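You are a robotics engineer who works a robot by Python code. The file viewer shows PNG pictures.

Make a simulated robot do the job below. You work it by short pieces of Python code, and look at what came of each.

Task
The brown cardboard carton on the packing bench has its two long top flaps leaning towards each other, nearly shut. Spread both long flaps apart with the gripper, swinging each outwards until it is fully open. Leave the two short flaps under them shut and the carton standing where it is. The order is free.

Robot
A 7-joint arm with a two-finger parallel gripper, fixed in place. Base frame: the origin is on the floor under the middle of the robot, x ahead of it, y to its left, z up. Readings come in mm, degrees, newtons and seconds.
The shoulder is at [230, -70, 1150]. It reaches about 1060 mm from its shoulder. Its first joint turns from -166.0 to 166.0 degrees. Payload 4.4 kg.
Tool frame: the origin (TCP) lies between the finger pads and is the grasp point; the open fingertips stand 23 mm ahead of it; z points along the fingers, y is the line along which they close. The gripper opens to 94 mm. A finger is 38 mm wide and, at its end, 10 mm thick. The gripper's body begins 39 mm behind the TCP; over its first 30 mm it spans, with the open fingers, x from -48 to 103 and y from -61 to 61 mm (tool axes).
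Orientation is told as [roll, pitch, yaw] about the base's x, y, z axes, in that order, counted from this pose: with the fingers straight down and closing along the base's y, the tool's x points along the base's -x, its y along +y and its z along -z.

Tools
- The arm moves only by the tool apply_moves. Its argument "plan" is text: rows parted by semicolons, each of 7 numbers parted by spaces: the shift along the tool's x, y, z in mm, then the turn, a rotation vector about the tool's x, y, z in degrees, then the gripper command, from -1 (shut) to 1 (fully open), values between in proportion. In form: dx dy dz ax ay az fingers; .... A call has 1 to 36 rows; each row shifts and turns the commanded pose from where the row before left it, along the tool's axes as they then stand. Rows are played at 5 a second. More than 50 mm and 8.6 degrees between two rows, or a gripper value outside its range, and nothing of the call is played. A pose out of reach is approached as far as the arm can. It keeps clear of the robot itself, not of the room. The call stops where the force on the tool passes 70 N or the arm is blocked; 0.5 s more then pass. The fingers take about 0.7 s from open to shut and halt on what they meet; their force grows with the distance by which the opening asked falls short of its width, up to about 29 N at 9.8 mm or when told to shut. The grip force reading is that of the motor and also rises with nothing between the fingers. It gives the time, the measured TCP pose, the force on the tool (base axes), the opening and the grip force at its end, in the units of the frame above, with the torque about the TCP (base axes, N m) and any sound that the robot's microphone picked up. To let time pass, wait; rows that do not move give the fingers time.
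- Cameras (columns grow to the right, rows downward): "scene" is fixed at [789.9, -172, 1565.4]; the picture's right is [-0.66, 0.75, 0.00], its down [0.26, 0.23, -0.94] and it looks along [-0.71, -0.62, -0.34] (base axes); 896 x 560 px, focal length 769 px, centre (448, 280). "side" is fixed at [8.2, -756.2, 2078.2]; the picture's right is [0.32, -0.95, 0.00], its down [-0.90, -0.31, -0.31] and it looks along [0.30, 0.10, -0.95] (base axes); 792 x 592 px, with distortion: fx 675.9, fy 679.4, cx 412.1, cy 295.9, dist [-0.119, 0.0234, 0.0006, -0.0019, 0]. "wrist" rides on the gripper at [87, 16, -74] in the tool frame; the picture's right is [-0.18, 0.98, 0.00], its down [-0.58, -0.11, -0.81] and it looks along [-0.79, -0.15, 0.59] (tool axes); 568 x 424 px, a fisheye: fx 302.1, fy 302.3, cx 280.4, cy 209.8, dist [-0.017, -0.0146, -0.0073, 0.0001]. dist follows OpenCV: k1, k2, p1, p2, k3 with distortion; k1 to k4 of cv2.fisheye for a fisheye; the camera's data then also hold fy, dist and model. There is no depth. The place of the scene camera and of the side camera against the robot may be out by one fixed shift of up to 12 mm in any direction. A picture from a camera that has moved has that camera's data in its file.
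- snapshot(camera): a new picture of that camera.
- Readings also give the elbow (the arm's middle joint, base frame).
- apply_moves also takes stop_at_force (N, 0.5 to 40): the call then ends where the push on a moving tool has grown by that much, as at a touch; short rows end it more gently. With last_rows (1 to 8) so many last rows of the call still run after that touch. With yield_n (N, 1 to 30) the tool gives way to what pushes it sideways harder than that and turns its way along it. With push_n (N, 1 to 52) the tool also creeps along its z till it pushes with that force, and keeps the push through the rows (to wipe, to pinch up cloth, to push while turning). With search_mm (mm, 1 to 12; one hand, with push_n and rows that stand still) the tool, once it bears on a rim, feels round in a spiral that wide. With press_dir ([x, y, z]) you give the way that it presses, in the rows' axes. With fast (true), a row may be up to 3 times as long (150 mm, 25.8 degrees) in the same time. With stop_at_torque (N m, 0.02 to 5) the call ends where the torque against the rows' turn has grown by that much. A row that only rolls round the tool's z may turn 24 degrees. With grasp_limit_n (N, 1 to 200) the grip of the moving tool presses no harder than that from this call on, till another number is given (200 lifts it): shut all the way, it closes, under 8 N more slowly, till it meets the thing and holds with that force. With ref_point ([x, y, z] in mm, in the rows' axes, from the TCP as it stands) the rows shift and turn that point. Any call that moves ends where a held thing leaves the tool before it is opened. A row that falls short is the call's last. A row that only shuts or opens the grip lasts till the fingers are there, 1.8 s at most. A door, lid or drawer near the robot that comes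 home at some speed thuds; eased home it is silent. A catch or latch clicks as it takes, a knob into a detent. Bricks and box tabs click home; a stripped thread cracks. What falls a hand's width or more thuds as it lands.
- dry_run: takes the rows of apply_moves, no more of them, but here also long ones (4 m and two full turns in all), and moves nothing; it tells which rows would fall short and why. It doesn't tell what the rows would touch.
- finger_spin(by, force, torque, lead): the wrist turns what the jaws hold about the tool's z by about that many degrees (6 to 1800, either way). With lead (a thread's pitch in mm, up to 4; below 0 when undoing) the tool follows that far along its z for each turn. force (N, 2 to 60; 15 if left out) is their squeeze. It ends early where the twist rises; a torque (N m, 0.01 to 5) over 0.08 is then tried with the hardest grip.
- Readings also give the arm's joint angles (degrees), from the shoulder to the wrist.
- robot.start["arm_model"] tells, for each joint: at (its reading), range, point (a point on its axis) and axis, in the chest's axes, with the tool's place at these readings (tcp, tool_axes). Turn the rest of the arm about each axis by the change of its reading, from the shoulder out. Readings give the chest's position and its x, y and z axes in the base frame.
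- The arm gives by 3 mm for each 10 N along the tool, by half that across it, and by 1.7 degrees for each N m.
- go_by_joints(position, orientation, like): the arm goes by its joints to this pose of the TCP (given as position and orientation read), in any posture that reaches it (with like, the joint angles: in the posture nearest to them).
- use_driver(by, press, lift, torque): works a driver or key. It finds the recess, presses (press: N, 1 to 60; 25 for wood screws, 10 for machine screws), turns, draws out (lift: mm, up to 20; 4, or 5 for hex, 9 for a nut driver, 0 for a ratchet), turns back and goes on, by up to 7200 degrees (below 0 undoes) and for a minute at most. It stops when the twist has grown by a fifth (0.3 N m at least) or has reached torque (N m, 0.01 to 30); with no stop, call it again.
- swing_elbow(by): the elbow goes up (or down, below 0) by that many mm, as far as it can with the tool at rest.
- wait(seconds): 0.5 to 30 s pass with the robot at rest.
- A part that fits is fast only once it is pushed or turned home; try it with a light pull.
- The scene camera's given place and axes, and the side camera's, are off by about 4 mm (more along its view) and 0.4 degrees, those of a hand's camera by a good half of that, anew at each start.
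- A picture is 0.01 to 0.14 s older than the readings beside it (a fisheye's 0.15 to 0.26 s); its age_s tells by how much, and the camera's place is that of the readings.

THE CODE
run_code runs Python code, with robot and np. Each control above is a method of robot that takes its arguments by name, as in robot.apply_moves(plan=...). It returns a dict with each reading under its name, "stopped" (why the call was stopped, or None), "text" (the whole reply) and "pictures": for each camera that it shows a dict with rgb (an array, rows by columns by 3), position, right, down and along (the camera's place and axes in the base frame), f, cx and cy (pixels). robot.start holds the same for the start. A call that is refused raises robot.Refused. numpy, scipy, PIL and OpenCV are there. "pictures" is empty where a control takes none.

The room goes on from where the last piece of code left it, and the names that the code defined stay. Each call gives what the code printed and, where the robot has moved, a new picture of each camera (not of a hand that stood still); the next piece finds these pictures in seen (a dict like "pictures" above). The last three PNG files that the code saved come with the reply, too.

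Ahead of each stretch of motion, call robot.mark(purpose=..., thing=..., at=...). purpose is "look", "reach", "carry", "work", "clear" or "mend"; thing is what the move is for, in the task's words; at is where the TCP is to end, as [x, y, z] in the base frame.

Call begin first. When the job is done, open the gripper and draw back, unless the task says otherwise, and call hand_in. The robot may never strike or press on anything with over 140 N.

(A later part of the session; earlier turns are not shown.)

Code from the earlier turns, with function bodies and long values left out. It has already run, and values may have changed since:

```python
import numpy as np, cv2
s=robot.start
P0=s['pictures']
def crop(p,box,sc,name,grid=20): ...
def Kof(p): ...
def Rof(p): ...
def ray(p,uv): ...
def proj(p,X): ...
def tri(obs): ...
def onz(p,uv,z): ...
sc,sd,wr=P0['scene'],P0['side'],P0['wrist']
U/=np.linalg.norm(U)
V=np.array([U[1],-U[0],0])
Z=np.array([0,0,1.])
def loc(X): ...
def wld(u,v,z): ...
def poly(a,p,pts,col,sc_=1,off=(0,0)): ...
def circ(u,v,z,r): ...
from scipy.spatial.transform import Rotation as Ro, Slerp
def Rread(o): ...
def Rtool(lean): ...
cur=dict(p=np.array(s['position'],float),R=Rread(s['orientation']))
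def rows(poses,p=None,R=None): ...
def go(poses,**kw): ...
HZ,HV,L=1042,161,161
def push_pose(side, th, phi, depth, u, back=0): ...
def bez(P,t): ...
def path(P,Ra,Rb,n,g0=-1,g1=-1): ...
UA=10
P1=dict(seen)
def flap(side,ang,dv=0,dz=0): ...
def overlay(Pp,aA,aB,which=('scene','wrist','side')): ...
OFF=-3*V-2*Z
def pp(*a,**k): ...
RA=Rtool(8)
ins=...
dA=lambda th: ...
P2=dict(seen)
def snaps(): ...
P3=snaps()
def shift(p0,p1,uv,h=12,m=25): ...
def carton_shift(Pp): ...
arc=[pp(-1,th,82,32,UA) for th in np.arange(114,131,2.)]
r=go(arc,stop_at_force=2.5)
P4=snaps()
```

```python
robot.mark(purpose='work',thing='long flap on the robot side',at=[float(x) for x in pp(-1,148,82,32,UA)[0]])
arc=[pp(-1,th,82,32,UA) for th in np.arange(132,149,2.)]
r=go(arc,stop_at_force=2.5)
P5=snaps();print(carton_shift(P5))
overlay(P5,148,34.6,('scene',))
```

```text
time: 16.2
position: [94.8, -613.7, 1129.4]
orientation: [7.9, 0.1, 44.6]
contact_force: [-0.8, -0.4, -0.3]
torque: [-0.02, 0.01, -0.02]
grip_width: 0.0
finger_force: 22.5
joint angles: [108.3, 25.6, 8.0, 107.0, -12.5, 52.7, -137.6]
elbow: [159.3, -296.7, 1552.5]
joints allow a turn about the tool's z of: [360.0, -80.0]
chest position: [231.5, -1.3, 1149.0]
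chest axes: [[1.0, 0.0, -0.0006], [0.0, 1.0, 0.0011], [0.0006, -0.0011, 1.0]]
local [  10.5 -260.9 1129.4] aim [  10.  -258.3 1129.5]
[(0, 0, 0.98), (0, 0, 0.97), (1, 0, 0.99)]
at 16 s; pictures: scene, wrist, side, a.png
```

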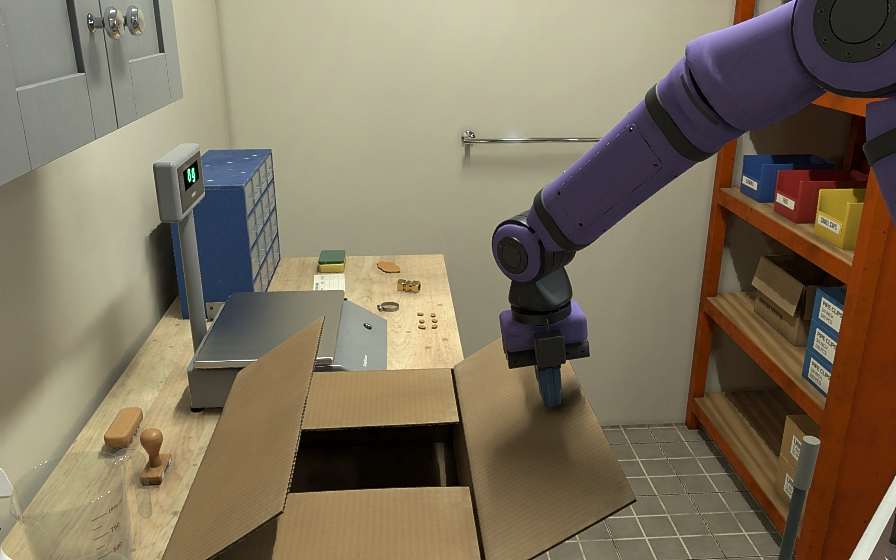

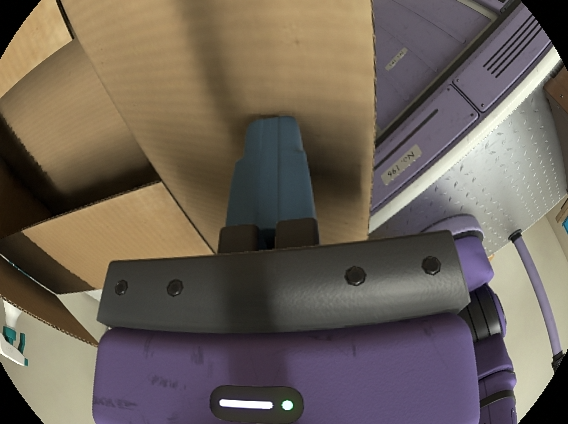

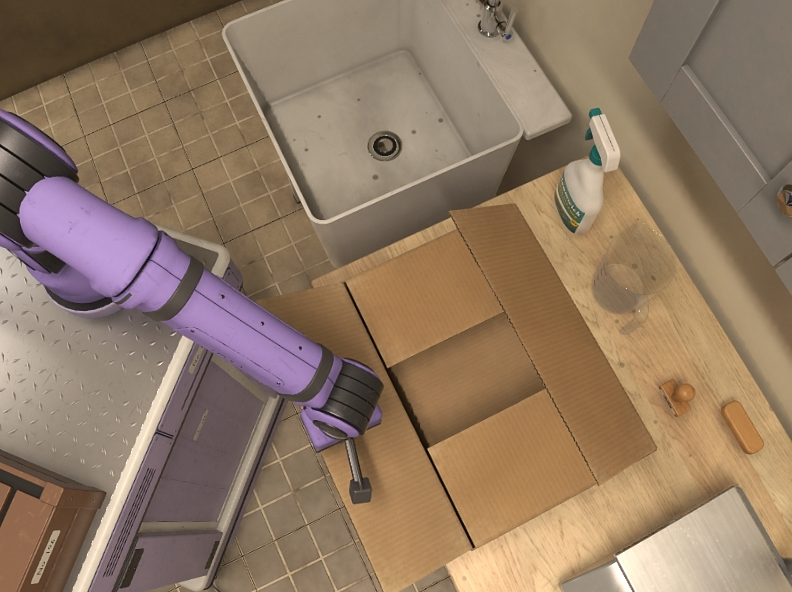

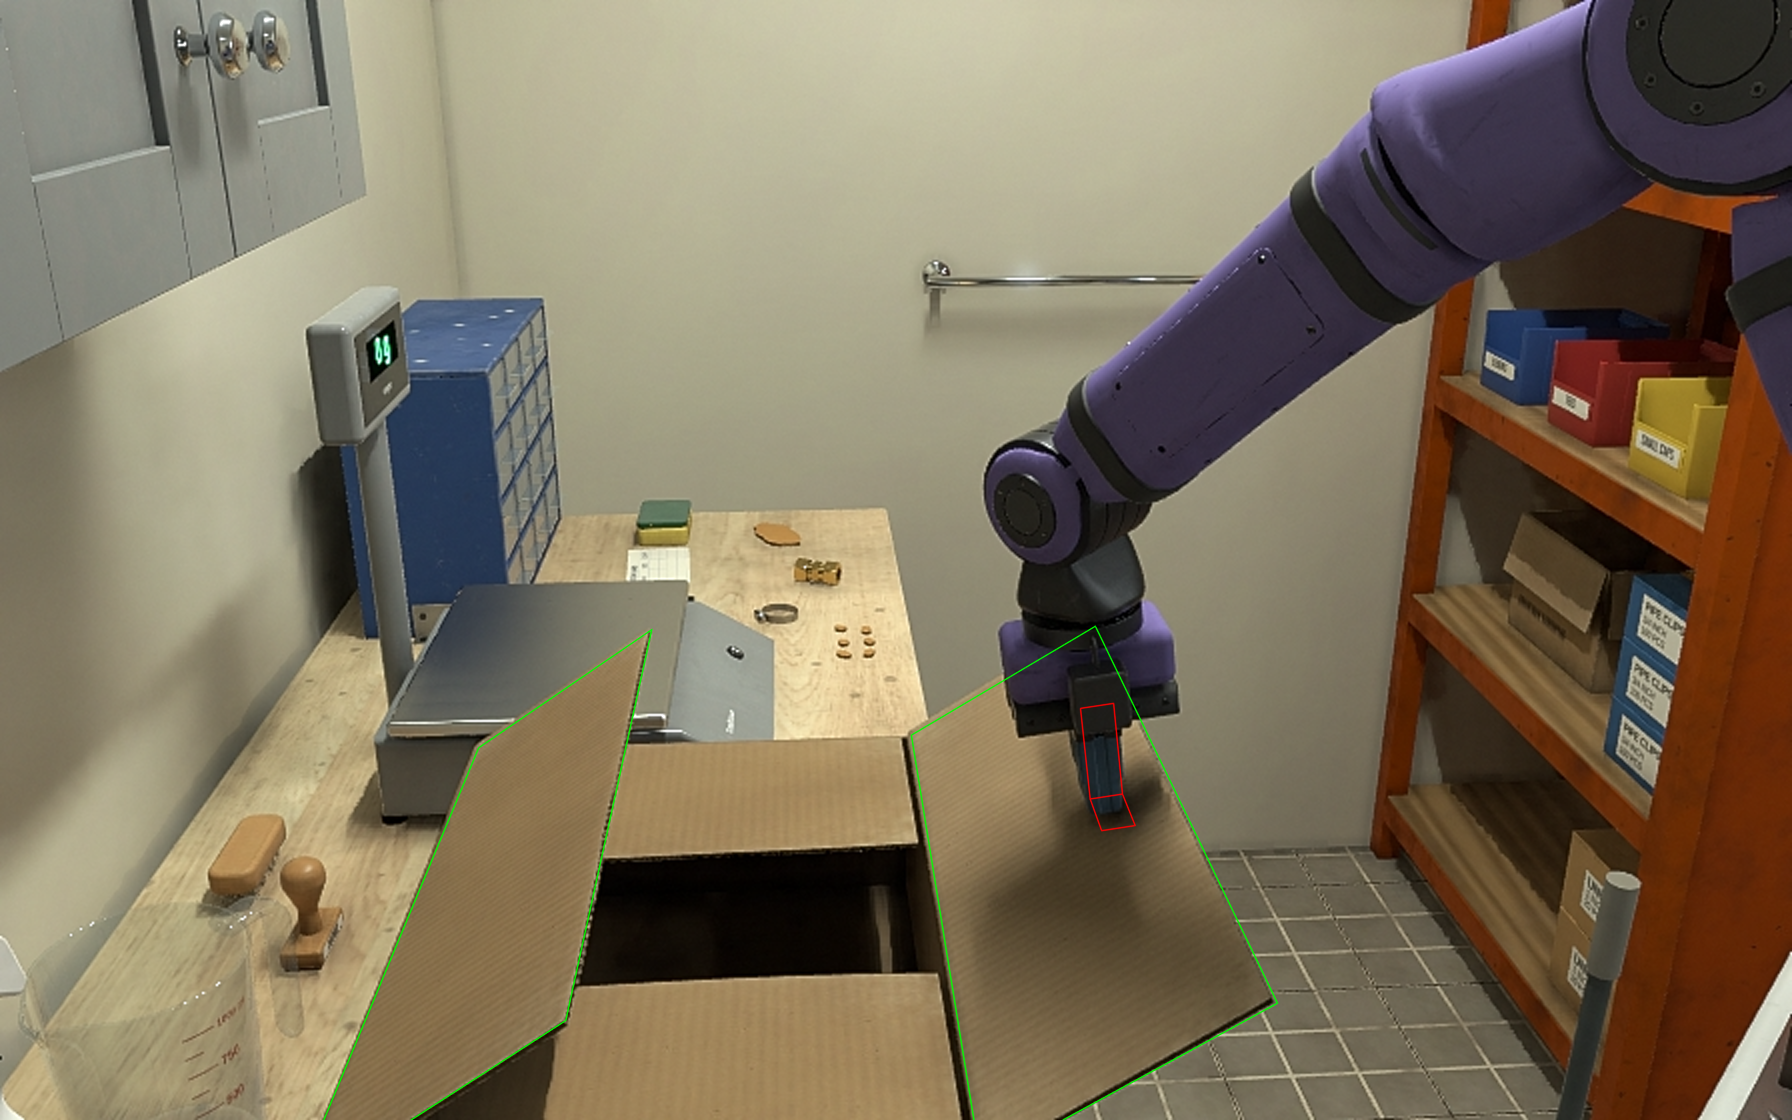

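```python
arc=[pp(-1,th,82,32,UA) for th in np.arange(150,183,2.)]
robot.mark(purpose='work',thing='long flap on the robot side',at=[float(x) for x in arc[-1][0]])
r=go(arc,stop_at_force=2.5)
P6=snaps();print(carton_shift(P6))
overlay(P6,180,34.6,('scene',))
```

```text
time: 17.5
position: [93.6, -614.3, 1124.2]
orientation: [7.9, 0.1, 44.7]
contact_force: [1.3, -0.7, 2.1]
torque: [0.0, -0.04, 0.01]
grip_width: 0.0
finger_force: 22.5
joint angles: [108.3, 26.1, 7.9, 107.1, -12.6, 52.0, -137.6]
elbow: [162.3, -301.2, 1551.9]
joints allow a turn about the tool's z of: [360.0, -80.0]
chest position: [231.6, -1.3, 1149.0]
chest axes: [[1.0, 0.0, -0.0007], [0.0, 1.0, 0.0011], [0.0007, -0.0011, 1.0]]
stopped in row 4: the force on the tool changed by as much as was asked; the commanded pose now lies on the row's line, as far along as the tool got
local [   9.2 -261.3 1124.2] aim [  10.  -277.8 1056.6]
[(0, 0, 0.98), (0, 0, 0.97), (1, 0, 0.99)]
at 17 s; pictures: scene, wrist, side, a.png
```

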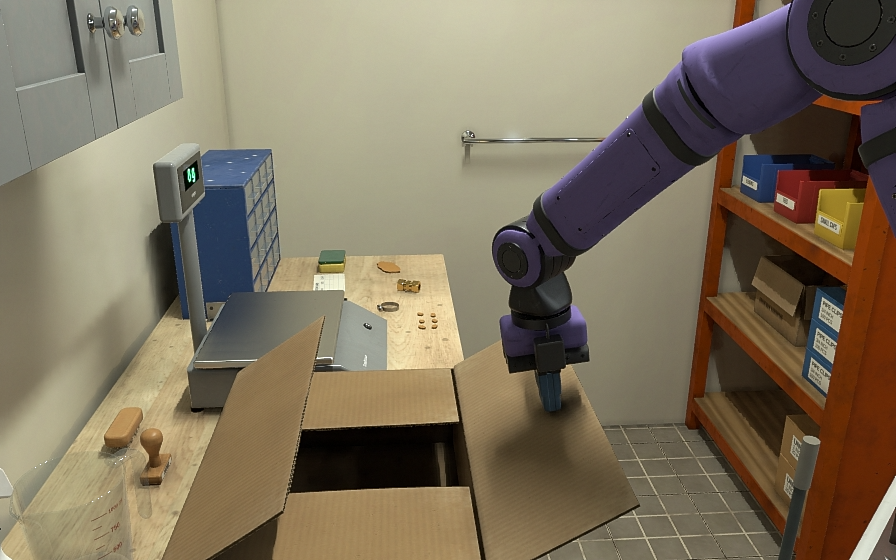

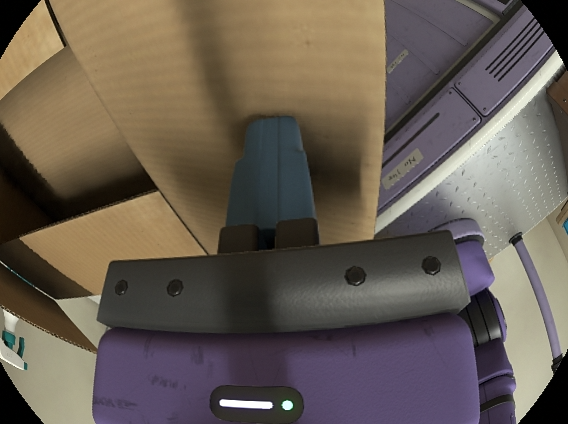

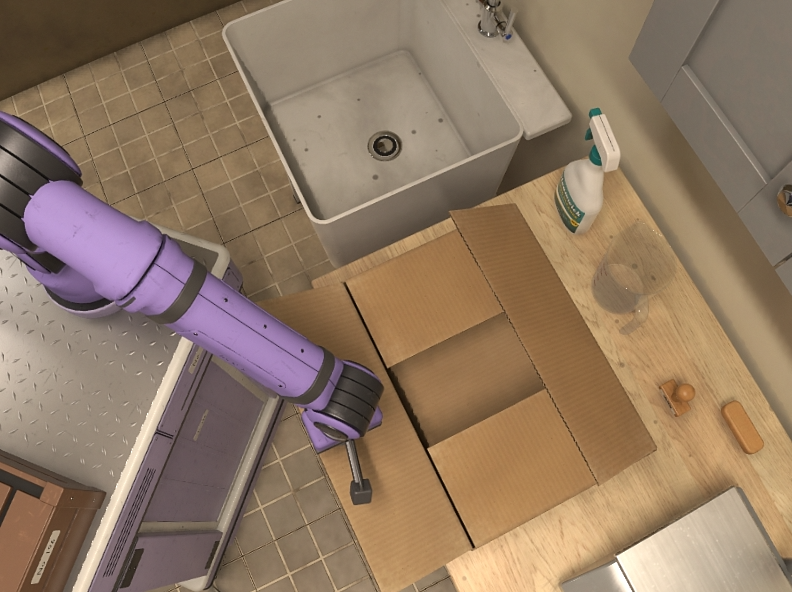

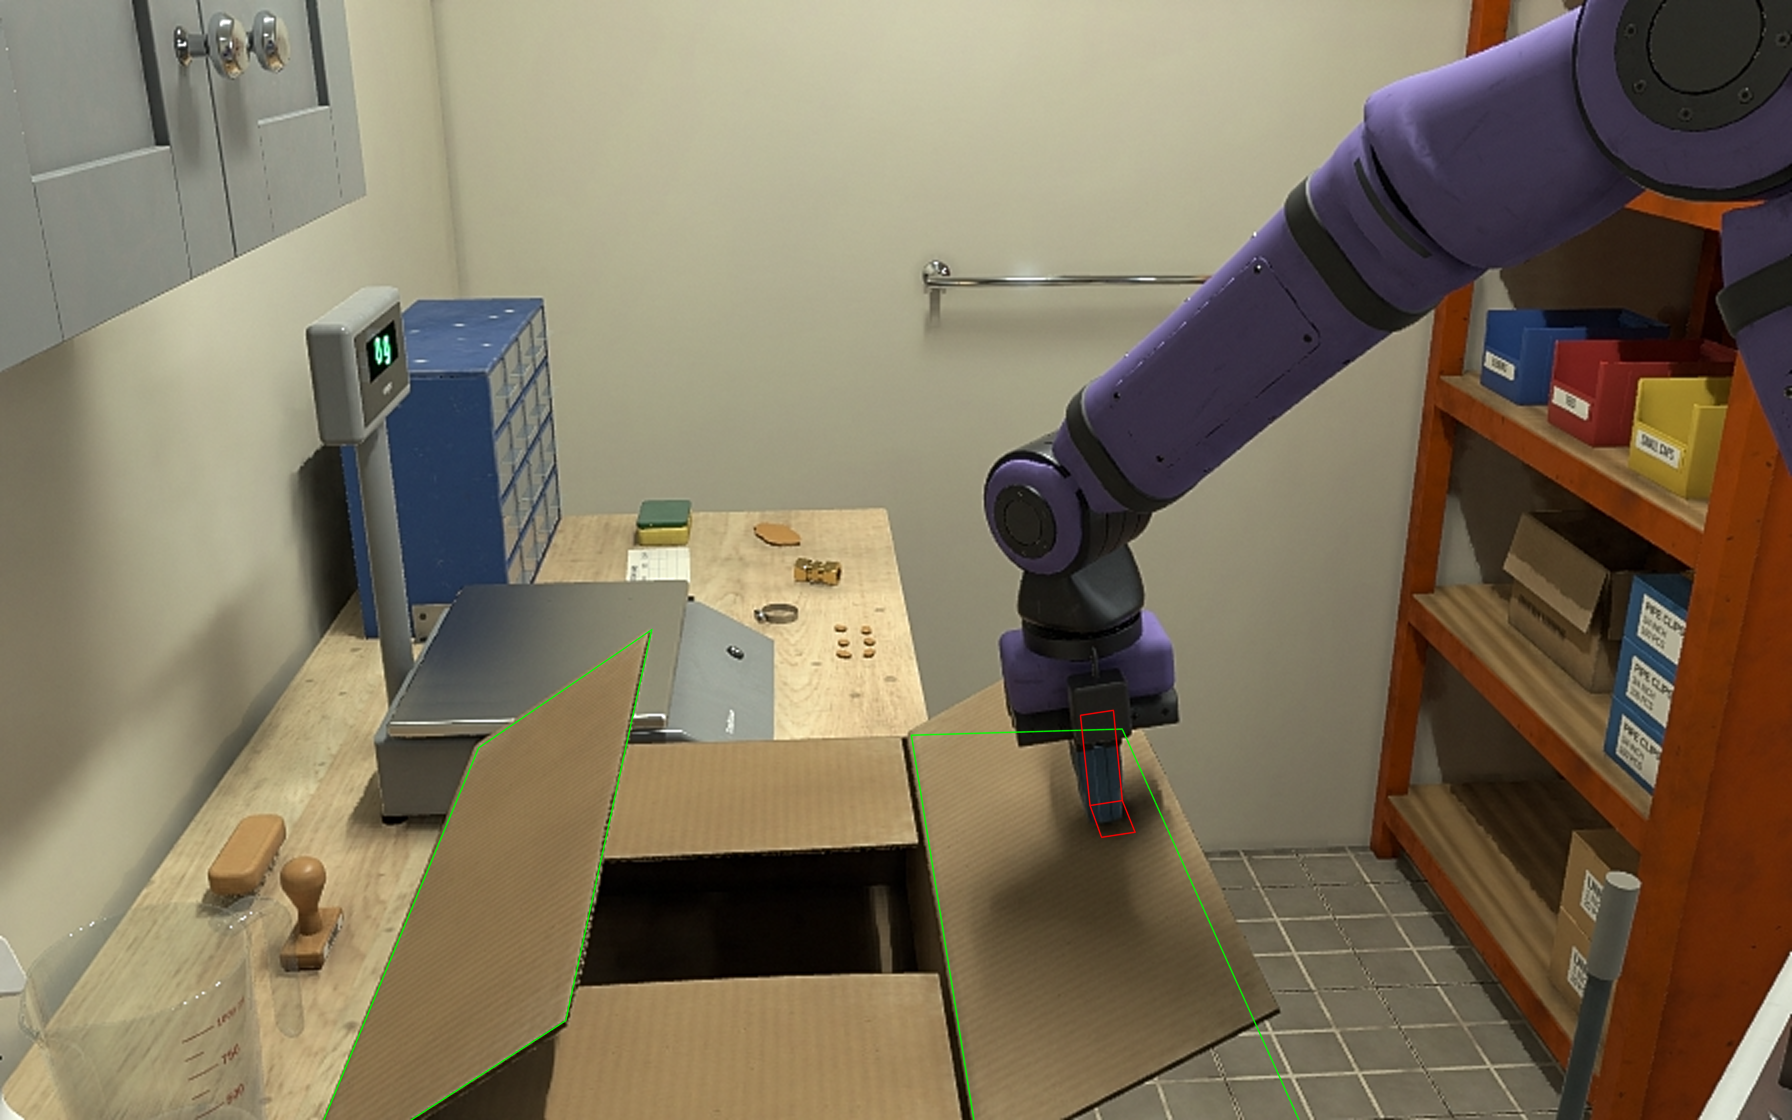

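```python
r=robot.wait(seconds=1.0);print(r['text'])
def fit_angle(p,uv,side,u):
    a=np.arange(20,200,.25);X=np.array([wld(u,side*(HV-L*np.cos(np.radians(t))),HZ+L*np.sin(np.radians(t))) for t in a])
    e=np.linalg.norm(proj(p,X)-uv,axis=1);return a[e.argmin()],e.min().round(1)
print(fit_angle(P5['scene'],(635,500),-1,228),fit_angle(P6['scene'],(638.5,505.5),-1,228))
crop(P2['wrist'],(20,190,120,370),7,'a.png',10)
crop(P0['side'],(540,100,640,245),8,'b.png',10)
crop(P3['wrist'],(0,225,80,355),8,'c.png',10)
```

```text
time: 18.5
position: [93.6, -614.3, 1124.2]
orientation: [7.9, 0.1, 44.7]
contact_force: [0.5, -0.9, 1.1]
mean force: [0.83, -0.39, 0.97]
torque: [0.06, 0.01, -0.01]
grip_width: 0.0
finger_force: 22.7
joint angles: [108.3, 26.1, 7.9, 107.2, -12.6, 52.0, -137.6]
elbow: [160.1, -302.6, 1551.3]
chest position: [231.6, -1.3, 1149.0]
chest axes: [[1.0, 0.0, -0.0007], [0.0, 1.0, 0.0011], [0.0007, -0.0011, 1.0]]
(np.float64(147.0), np.float64(2.1)) (np.float64(149.75), np.float64(2.1))
at 18 s; pictures: scene, wrist, side, a.png, b.png, c.png
```

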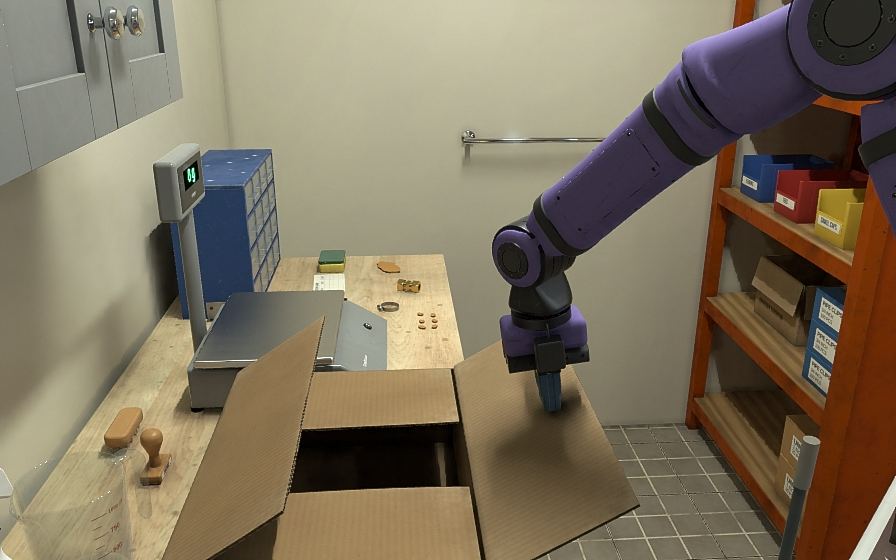

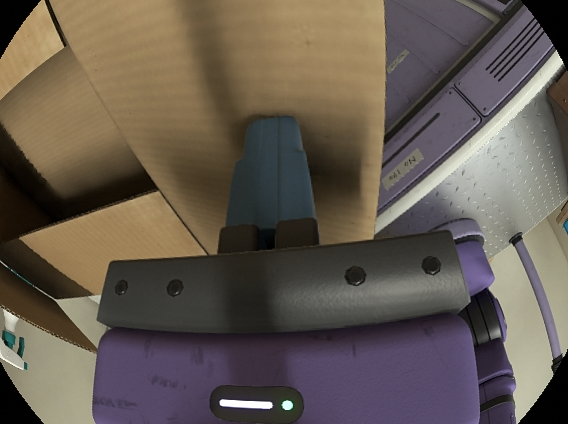

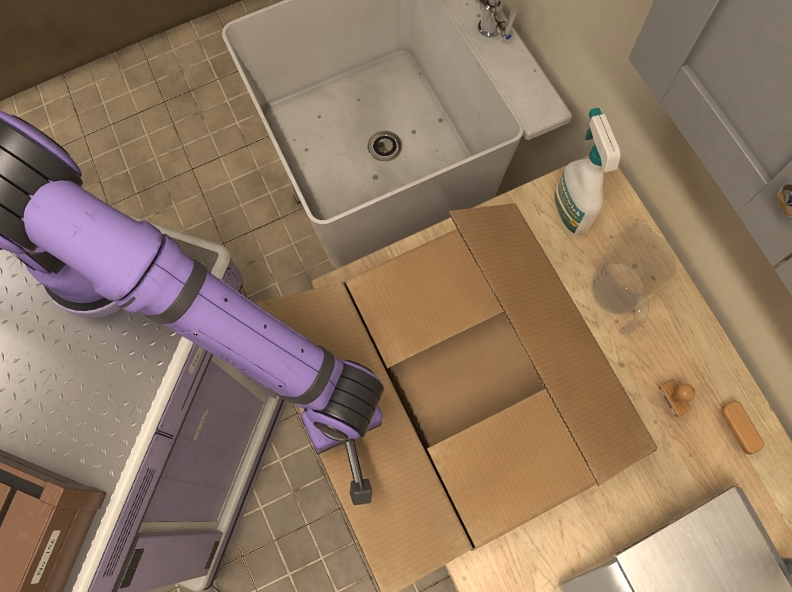

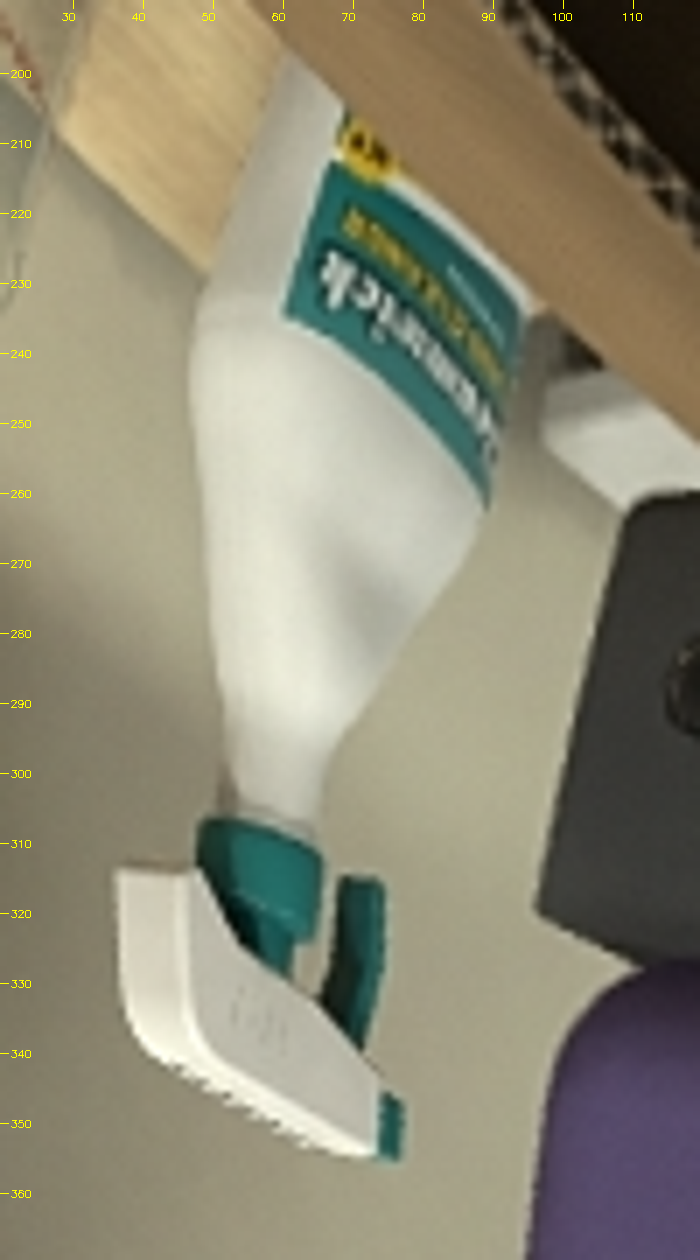

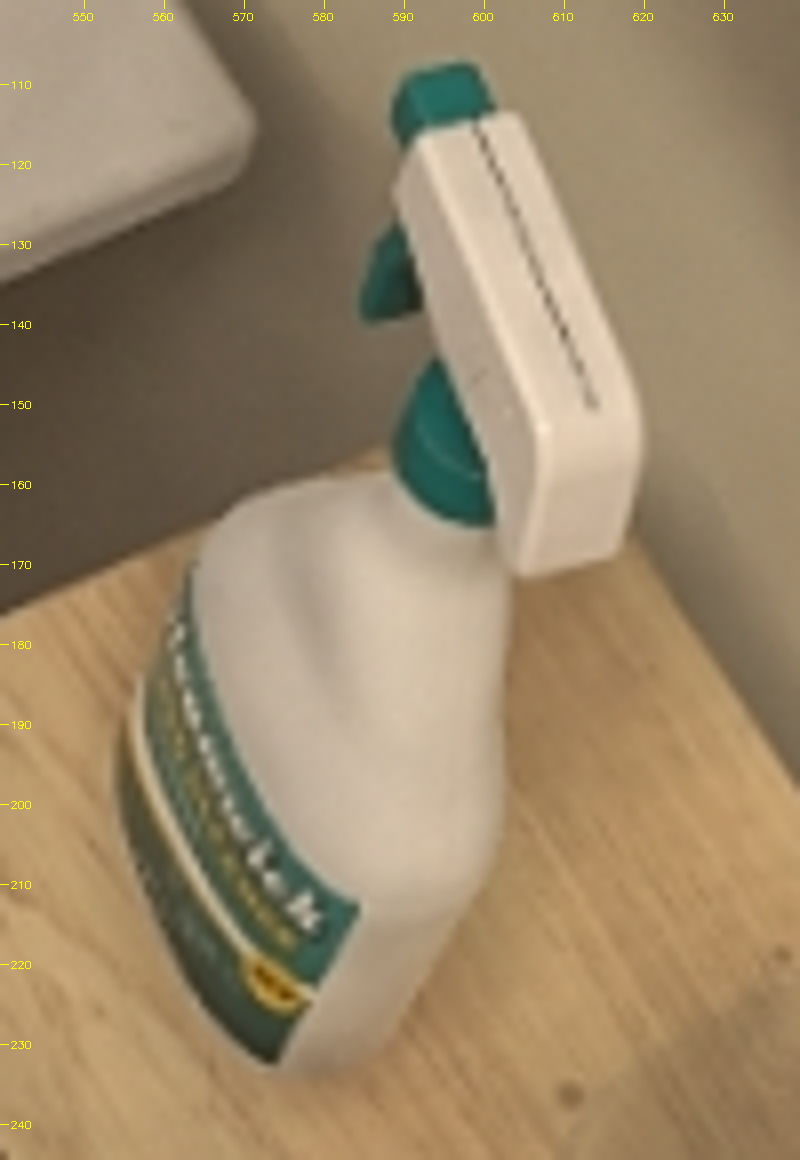

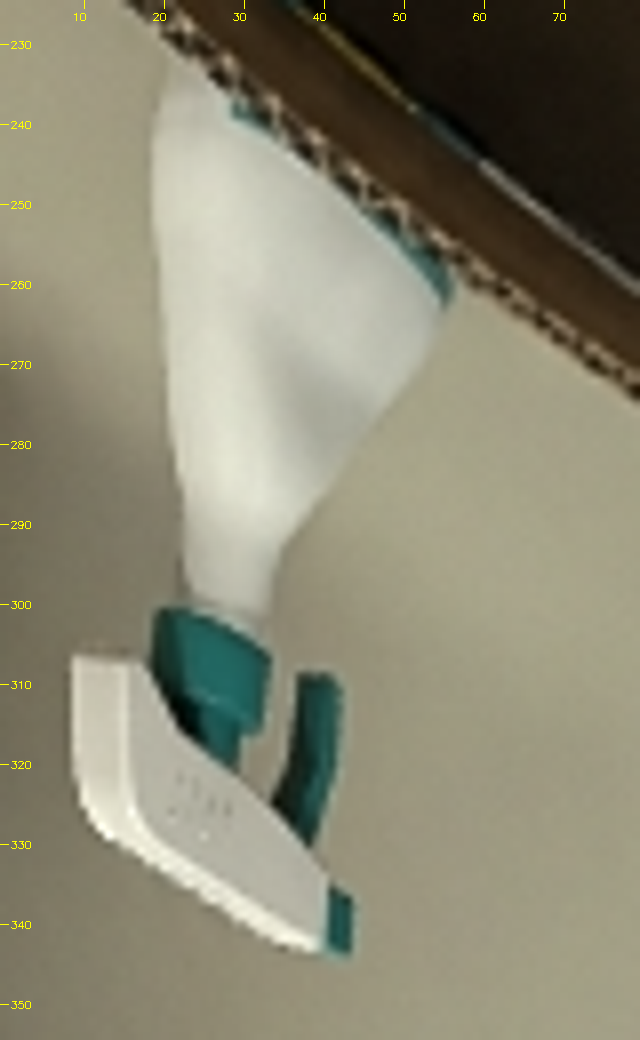

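```python
arc=[pp(-1,th,82,32,UA) for th in np.arange(152,161,2.)]
robot.mark(purpose='work',thing='long flap on the robot side',at=[float(x) for x in arc[-1][0]])
r=go(arc+arc[-1:]*3,stop_at_force=3.5)
P7=snaps();print(carton_shift(P7))
overlay(P7,160,34.6,('scene',))
O3={'head rear low front':[(sd,(604.5,171)),(P2['wrist'],(45.7,314)),(P3['wrist'],(15.5,307)),(P1['wrist'],(88.7,295))],
'head rear low back':[(sd,(616.5,168.3)),(P2['wrist'],(36.3,313.5)),(P3['wrist'],(8.5,306.3)),(P1['wrist'],(75.7,295.3))],
'head rear top front':[(sd,(607.3,153)),(P2['wrist'],(47.5,338.5)),(P3['wrist'],(16.5,327)),(P1['wrist'],(90,321.5))],
'head nose top front':[(sd,(592,116.5)),(P2['wrist'],(73.5,353.5)),(P3['wrist'],(40,342))],
'label corner':[(sd,(584.3,212.7)),(P2['wrist'],(60.2,234.7)),(P1['wrist'],(103.5,210))],
'trigger end':[(sd,(585.5,139)),(P2['wrist'],(73,315)),(P3['wrist'],(41,309))]}
for k,o in O3.items():
    X,e=tri(o);print(k,loc(X),e)
```

```text
time: 19.5
position: [93.2, -612.3, 1122.2]
orientation: [8.0, 0.1, 45.3]
contact_force: [1.5, -1.0, 3.0]
torque: [0.0, 0.0, 0.0]
grip_width: 0.0
finger_force: 22.7
joint angles: [108.4, 26.0, 7.9, 107.3, -12.7, 51.8, -138.0]
elbow: [157.3, -299.7, 1551.3]
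joints allow a turn about the tool's z of: [360.0, -80.0]
chest position: [231.6, -1.3, 1149.0]
chest axes: [[1.0, 0.0, -0.0007], [0.0, 1.0, 0.0011], [0.0007, -0.0011, 1.0]]
stopped in row 3: the force on the tool changed by as much as was asked; the commanded pose now lies on the row's line, as far along as the tool got
local [  10.3 -263.  1122.2] aim [  10.  -270.1 1105.2]
[(-1, 0, 0.97), (-1, 0, 0.94), (1, 0, 0.99)]
head rear low front [ 186.2  281.6 1132. ] [5.3, 2.0, 2.3, 1.3]
head rear low back [ 181.1  302.  1133. ] [4.6, 2.3, 1.8, 1.0]
head rear top front [ 198.2  285.6 1164.7] [3.8, 1.9, 1.1, 1.0]
head nose top front [ 264.2  295.6 1168.8] [4.9, 2.8, 2.1]
label corner [ 174.2  273.  1006. ] [3.7, 3.3, 1.4]
trigger end [ 260.6  300.4 1103. ] [4.1, 2.1, 2.1]
at 19 s; pictures: scene, wrist, side, a.png
```

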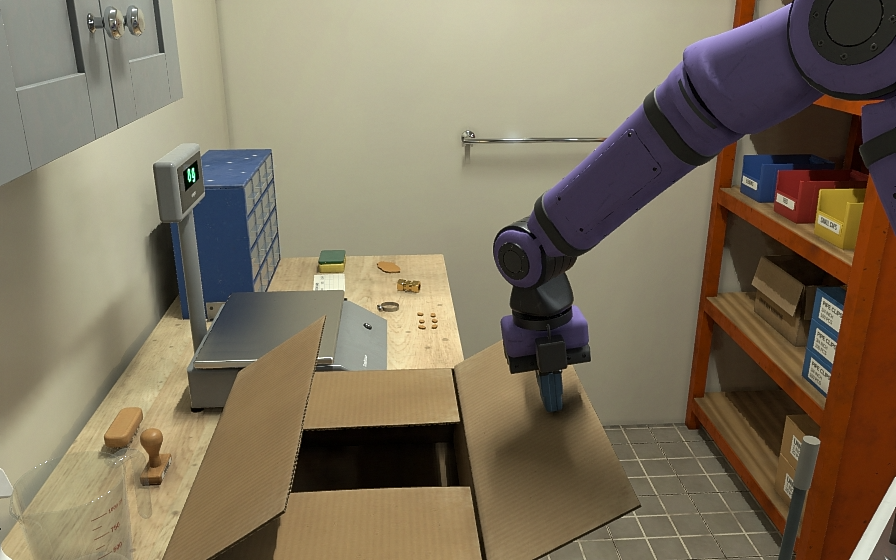

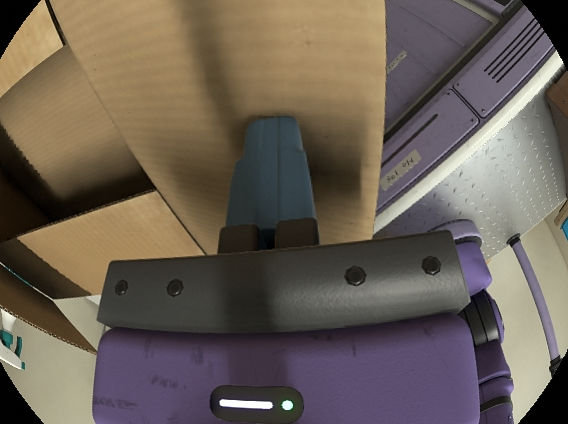

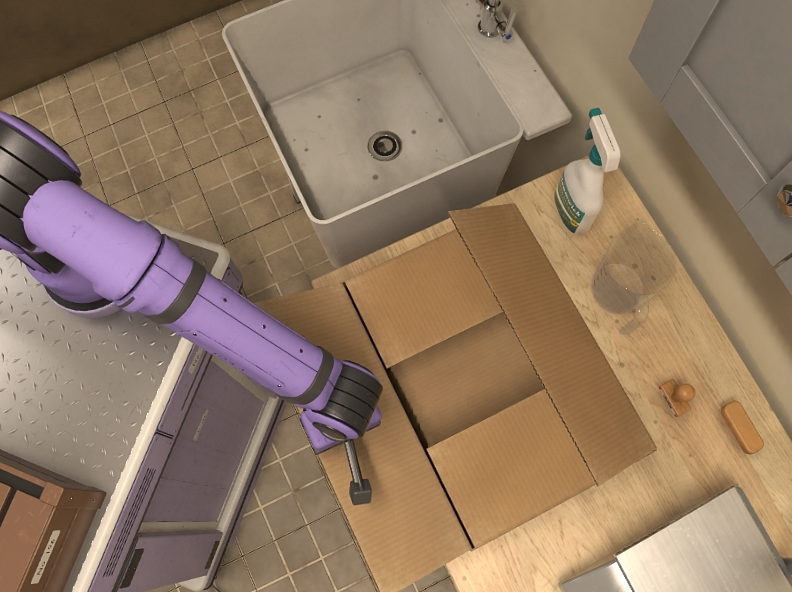

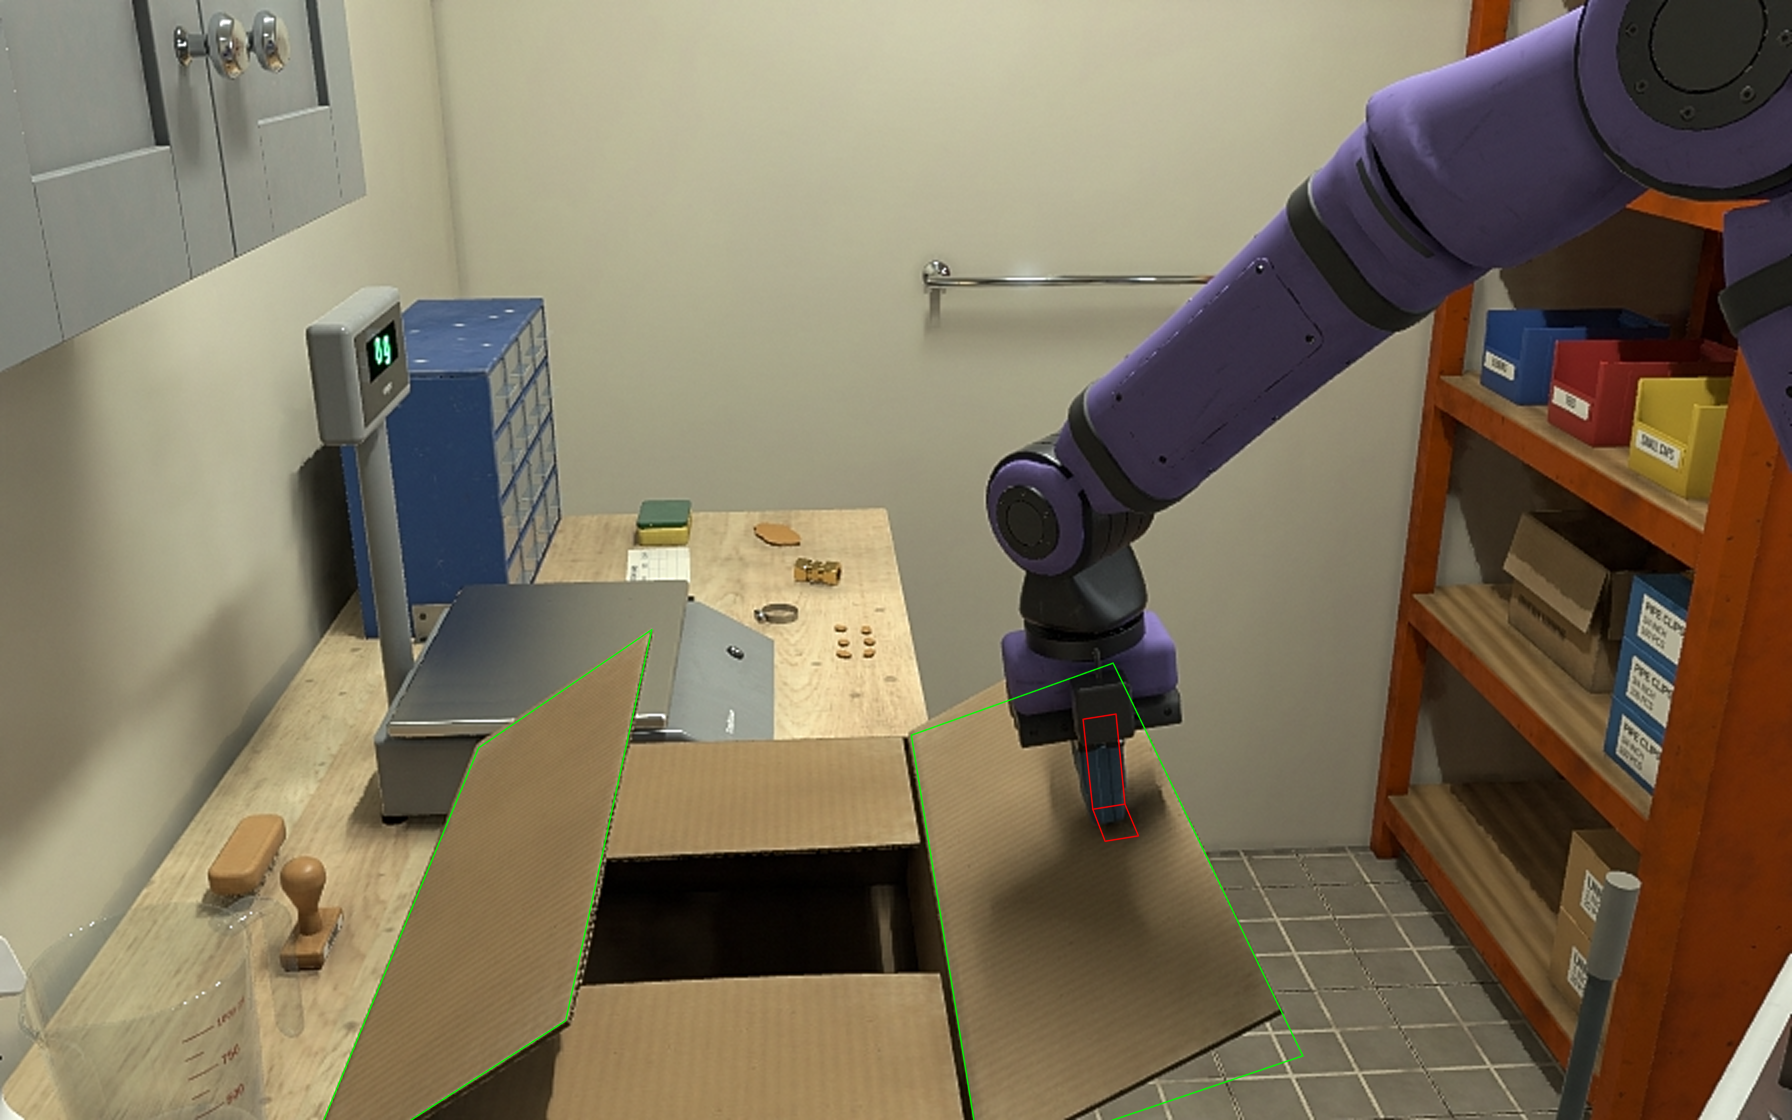

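```python
am=s['arm_model'];CH=np.array(r['chest position']);CA=np.array(r['chest axes']).T
def fk(q):
    R=np.eye(3);t=np.zeros(3);pts=[]
    for i in range(7):
        a=np.array(am['axis'][i]);a=a/np.linalg.norm(a);p=np.array(am['point'][i]);pts.append(CH+CA@(R@p+t))
        Ri=Ro.from_rotvec(a*np.radians(q[i]-am['at'][i])).as_matrix()
        t=R@(p-Ri@p)+t;R=R@Ri
    return CH+CA@(R@np.array(am['tcp'])+t),CA@R@np.array(am['tool_axes']).T,pts
q_now=np.array(r['joint angles']);print(fk(q_now)[0],cur['p'])
from scipy.optimize import least_squares
def ik(p,R,q0,w=0.02,q3=None):
    def f(q):
        a,B,_=fk(q);e=np.r_[a-p,5*Ro.from_matrix(B@R.T).as_rotvec(degrees=True),w*(q-q0)]
        return e if q3 is None else np.r_[e,q[2]-q3]
    o=least_squares(f,q0);return o.x,np.abs(o.fun[:6]).max()
def Rside(psi,dl,roll=0):
    a,d=np.radians(psi),np.radians(dl);h=-np.sin(a)*U+np.cos(a)*V
    z=np.cos(d)*h-np.sin(d)*Z;x=np.sin(d)*h+np.cos(d)*Z
    return np.c_[x,np.cross(z,x),z]@Ro.from_euler('z',roll,degrees=True).as_matrix()
for psi in (0,15,30,45):
  for dl in (12,):
    for q3 in (-30,0,10,30):
        q,e=ik(wld(215,295,1076),Rside(psi,dl),np.array([60,60,q3,60,0,-20,-170.]),q3=q3);print(psi,dl,q,round(e,1),loc(fk(q)[2][3]),loc(fk(q)[2][5]))
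for k,o in {'collar centre':[(sd,(597.5,155.5)),(P2['wrist'],(56.8,315.5)),(P3['wrist'],(25.8,308.5))],'neck':[(P1['wrist'],(101,280)),(P2['wrist'],(58.7,298)),(P3['wrist'],(28.5,293)),(sd,(595,164))]}.items():
    X,e=tri(o);print(k,loc(X),e)
# silhouette widths on the plane through the neck, facing the camera
p=P2['wrist'];N=wld(216,296,1080);n=N-p['position'];n[2]=0;n/=np.linalg.norm(n);sdir=np.array([-n[1],n[0],0])
for uv in [(48,308),(65.7,314),(52,302),(65.3,304),(51,290),(67,296),(50,280),(71,290),(49,270),(77,281),(48.5,260),(84,272),(47.5,250),(89,264),(47,240)]:
    o,d=ray(p,uv);X=o+d*((N-o)@n)/(d@n);print(uv,round((X-N)@sdir,1),round(X[2],1))
print(sdir@U,sdir@V)
```

```text
[  93.3 -612.4 1123.4] [  93.2 -612.3 1122.2]
0 12 [  49.7   59.4  -30.    80.5  -32.6  -48.7 -134.3] 0.0 [ 436.3 -132.7 1355.7] [ 214.9  121.9 1112.8]
0 12 [  67.4   55.3    0.    80.5  -36.4  -38.8 -155. ] 0.0 [ 335.9 -172.6 1380.2] [ 215.   121.9 1112.8]
0 12 [  73.5   55.8   10.    80.5  -36.5  -35.4 -162.5] 0.0 [ 302.6 -186.4 1377.6] [ 215.   121.9 1112.8]
0 12 [  85.2   59.4   30.    80.5  -33.7  -28.6 -180.6] 0.0 [ 236.3 -214.8 1355.8] [ 215.   121.9 1112.8]
15 12 [  45.7   58.4  -30.    82.8  -11.8  -38.1 -146.4] 0.0 [ 465.1 -133.4 1362.7] [ 259.8  127.8 1112.8]
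15 12 [  63.9   54.3   -0.    82.8   -6.5  -35.3 -175.5] 0.0 [ 360.6 -167.7 1387.3] [ 259.8  127.8 1112.8]
15 12 [  70.1   54.8   10.    82.8   -4.2  -34.7 -185.4] 0.0 [ 325.9 -179.7 1384.7] [ 259.8  127.8 1112.8]
15 12 [  82.1   58.4   30.    82.8    0.8  -34.4 -206.4] 0.0 [ 256.8 -204.4 1362.7] [ 259.8  127.8 1112.8]
30 12 [  42.3   58.8  -30.    81.8   18.2  -30.2 -167.4] 0.0 [ 490.  -131.2 1359.8] [ 301.5  145.  1112.8]
30 12 [  60.3   54.7   -0.    81.8   24.6  -36.7 -197. ] 0.0 [ 384.3 -158.6 1384.3] [ 301.6  145.1 1112.8]
30 12 [  66.5   55.2   10.    81.8   25.3  -39.1 -205.4] 0.0 [ 349.2 -168.3 1381.7] [ 301.6  145.1 1112.8]
30 12 [  78.3   58.8   30.    81.8   24.9  -44.2 -221.5] 0.0 [ 279.2 -188.5 1359.8] [ 301.6  145.1 1112.8]
45 12 [  39.9   60.6  -30.    77.6   57.4  -28.9 -198.2] 0.0 [ 508.5 -125.3 1346.9] [ 337.4  172.6 1112.8]
45 12 [  57.1   56.6   -0.    77.6   51.6  -42.9 -215.1] 0.0 [ 405.1 -146.  1371.1] [ 337.4  172.6 1112.8]
45 12 [  63.    57.    10.    77.6   48.8  -47.1 -220.1] 0.0 [ 370.6 -153.5 1368.5] [ 337.4  172.6 1112.8]
45 12 [  74.3   60.6   30.    77.6   42.2  -55.4 -230.4] 0.0 [ 302.2 -169.1 1347. ] [ 337.4  172.6 1112.8]
collar centre [ 218.1  293.1 1120.5] [3.8, 2.0, 1.8]
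neck [ 219.2  295.5 1091. ] [3.2, 1.6, 3.1, 5.8]
(48, 308) -11.3 1113.2
(65.7, 314) 20.2 1113.5
(52, 302) -6.0 1101.3
(65.3, 304) 17.3 1097.4
(51, 290) -11.2 1082.3
(67, 296) 18.1 1083.3
(50, 280) -16.3 1066.4
(71, 290) 23.4 1071.1
(49, 270) -21.8 1050.3
(77, 281) 31.2 1052.5
(48.5, 260) -26.8 1033.6
(84, 272) 40.7 1032.7
(47.5, 250) -33.2 1017.0
(89, 264) 47.0 1015.4
(47, 240) -39.2 999.6
0.7948889910640493 -0.6067548861650623
at 19 s; pictures: none, as the robot has not moved
```

```python
PSI,DL=-45,13
RG=Rside(PSI,DL);hdir=(U+V)/np.sqrt(2)
NECK=wld(219,294,0)
G=NECK-12*hdir+1100*Z
PRE=G-65*RG[:,2]+12*Z
LIFT=wld(UA+5,-222,1215)
def body_pts(q):
    p,R,J=fk(q);out=[]
    for x in(-19,19):
        for y in(-45,45):
            out.append((p+R@[x,y,23],0))
    for x in(-25,20):
        for y in(-57,57):
            for z in(-39,-95): out.append((p+R@[x,y,z],0))
    for z in(-39,-75):
        for y in (-17,17): out.append((p+R@[-48,y,z],0))
    out.append((p+R@[87,16,-74],24));out.append((J[6],45));out.append((J[5],58))
    for t in np.linspace(0.1,1,14): out.append((J[5]*(1-t)+J[4]*t,42))
    out.append((J[3],75));return out
def dflap(X,side,ang):
    l=loc(X-OFF);e=np.array([-np.cos(np.radians(ang)),np.sin(np.radians(ang))]);w=np.array([side*l[1]-HV,l[2]-HZ])
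    t=np.clip(w@e,0,L);return np.hypot(np.linalg.norm(w-t*e),max(abs(l[0])-228,0))
def dbox(X,lo,hi):
    l=loc(X);return np.linalg.norm(np.maximum(np.maximum(np.array(lo)-l,l-np.array(hi)),0))
def clear(q,aB=35):
    b=body_pts(q)
    return dict(A=min(dflap(X,-1,150)-r_ for X,r_ in b),B=min(dflap(X,1,aB)-r_ for X,r_ in b),cab=min(dbox(X,(-400,235,1420),(200,450,2200))-r_ for X,r_ in b),
      jug=min(dbox(X,(-40,240,900),(112,358,1055))-r_ for X,r_ in b),bot=min(dbox(X,(180,280,900),(275,320,1170))-r_ for X,r_ in b))
q_now=np.array(r['joint angles'])
qL,_=ik(LIFT,Rtool(4),q_now)
for seed in ([80,60,10,60,-70,-60,-135.],[80,60,10,60,110,60,45.]):
    qP,e=ik(PRE,RG,np.array(seed),q3=8);qG,e2=ik(G,RG,qP);qE,e3=ik(G+28*V,RG,qG)
    print(qL,qP,qG,qE,e,e2,e3)
    print({k:round(v) for k,v in clear(qG).items()},{k:round(v) for k,v in clear(qE).items()})
    for t in np.linspace(0,1,11):
        q=qL+(qP-qL)*t;print(round(t,1),loc(fk(q)[0]),{k:round(v) for k,v in clear(q).items()})
```

```text
[ 107.7   21.6   10.5   99.7   -8.    61.7 -138.9] [  82.6   60.8    8.    60.1 -101.9  -70.2 -118. ] [  78.3   65.     8.6   55.3 -100.9  -66.4 -117. ] [  76.4   69.3    7.8   45.9 -102.1  -66.8 -111.7] 0.003234069672260598 0.0008595283231898065 0.002459222207903622
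{'A': 153, 'B': 27, 'cab': 195, 'jug': 31, 'bot': 7} {'A': 133, 'B': 40, 'cab': 195, 'jug': 28, 'bot': 0}
0.0 [  15. -222. 1215.] {'A': 82, 'B': 212, 'cab': 388, 'jug': 440, 'bot': 471}
0.1 [ -39.9 -174.5 1205.4] {'A': 92, 'B': 163, 'cab': 356, 'jug': 391, 'bot': 444}
0.2 [ -83.  -116.5 1204.1] {'A': 117, 'B': 109, 'cab': 324, 'jug': 337, 'bot': 414}
0.3 [-109.3  -50.5 1208. ] {'A': 154, 'B': 60, 'cab': 287, 'jug': 282, 'bot': 378}
0.4 [-115.5   19.3 1213.3] {'A': 204, 'B': 60, 'cab': 234, 'jug': 229, 'bot': 336}
0.5 [-100.6   87.6 1216.5] {'A': 228, 'B': 59, 'cab': 181, 'jug': 182, 'bot': 287}
0.6 [ -66.3  148.7 1214.1] {'A': 225, 'B': 71, 'cab': 141, 'jug': 148, 'bot': 233}
0.7 [ -16.4  197.4 1203.9] {'A': 226, 'B': 59, 'cab': 120, 'jug': 127, 'bot': 165}
0.8 [  43.4  229.8 1185.2] {'A': 206, 'B': 39, 'cab': 121, 'jug': 106, 'bot': 97}
0.9 [ 106.3  244.1 1158.8] {'A': 185, 'B': 30, 'cab': 140, 'jug': 72, 'bot': 40}
1.0 [ 165.7  240.7 1126.6] {'A': 165, 'B': 23, 'cab': 169, 'jug': 41, 'bot': 27}
[ 107.7   21.6   10.5   99.7   -8.    61.7 -138.9] [82.6 60.8  8.  60.1 78.1 70.2 62. ] [78.3 65.   8.6 55.3 79.1 66.4 63. ] [76.4 69.2  7.8 45.9 77.9 66.8 68.3] 0.003231976185476524 0.0008583849760270823 0.002453939938277472
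{'A': 153, 'B': 27, 'cab': 195, 'jug': 31, 'bot': 7} {'A': 133, 'B': 40, 'cab': 195, 'jug': 28, 'bot': 0}
0.0 [  15. -222. 1215.] {'A': 82, 'B': 212, 'cab': 388, 'jug': 440, 'bot': 471}
0.1 [  22.4 -171.3 1200.7] {'A': 90, 'B': 155, 'cab': 356, 'jug': 383, 'bot': 428}
0.2 [  32.3 -120.  1188. ] {'A': 108, 'B': 104, 'cab': 324, 'jug': 332, 'bot': 387}
0.3 [  44.4  -68.9 1176.8] {'A': 130, 'B': 58, 'cab': 294, 'jug': 286, 'bot': 345}
0.4 [  58.6  -18.5 1167.1] {'A': 142, 'B': 16, 'cab': 266, 'jug': 244, 'bot': 286}
0.5 [  74.3   30.6 1158.7] {'A': 168, 'B': 0, 'cab': 242, 'jug': 204, 'bot': 223}
0.6 [  91.3   77.9 1151.4] {'A': 206, 'B': 7, 'cab': 223, 'jug': 161, 'bot': 169}
0.7 [ 109.2  122.9 1144.8] {'A': 226, 'B': 16, 'cab': 211, 'jug': 122, 'bot': 124}
0.8 [ 127.8  165.3 1138.7] {'A': 206, 'B': 25, 'cab': 197, 'jug': 91, 'bot': 80}
0.9 [ 146.7  204.7 1132.8] {'A': 185, 'B': 30, 'cab': 169, 'jug': 71, 'bot': 43}
1.0 [ 165.7  240.7 1126.6] {'A': 165, 'B': 23, 'cab': 169, 'jug': 41, 'bot': 27}
at 19 s; pictures: none, as the robot has not moved
```

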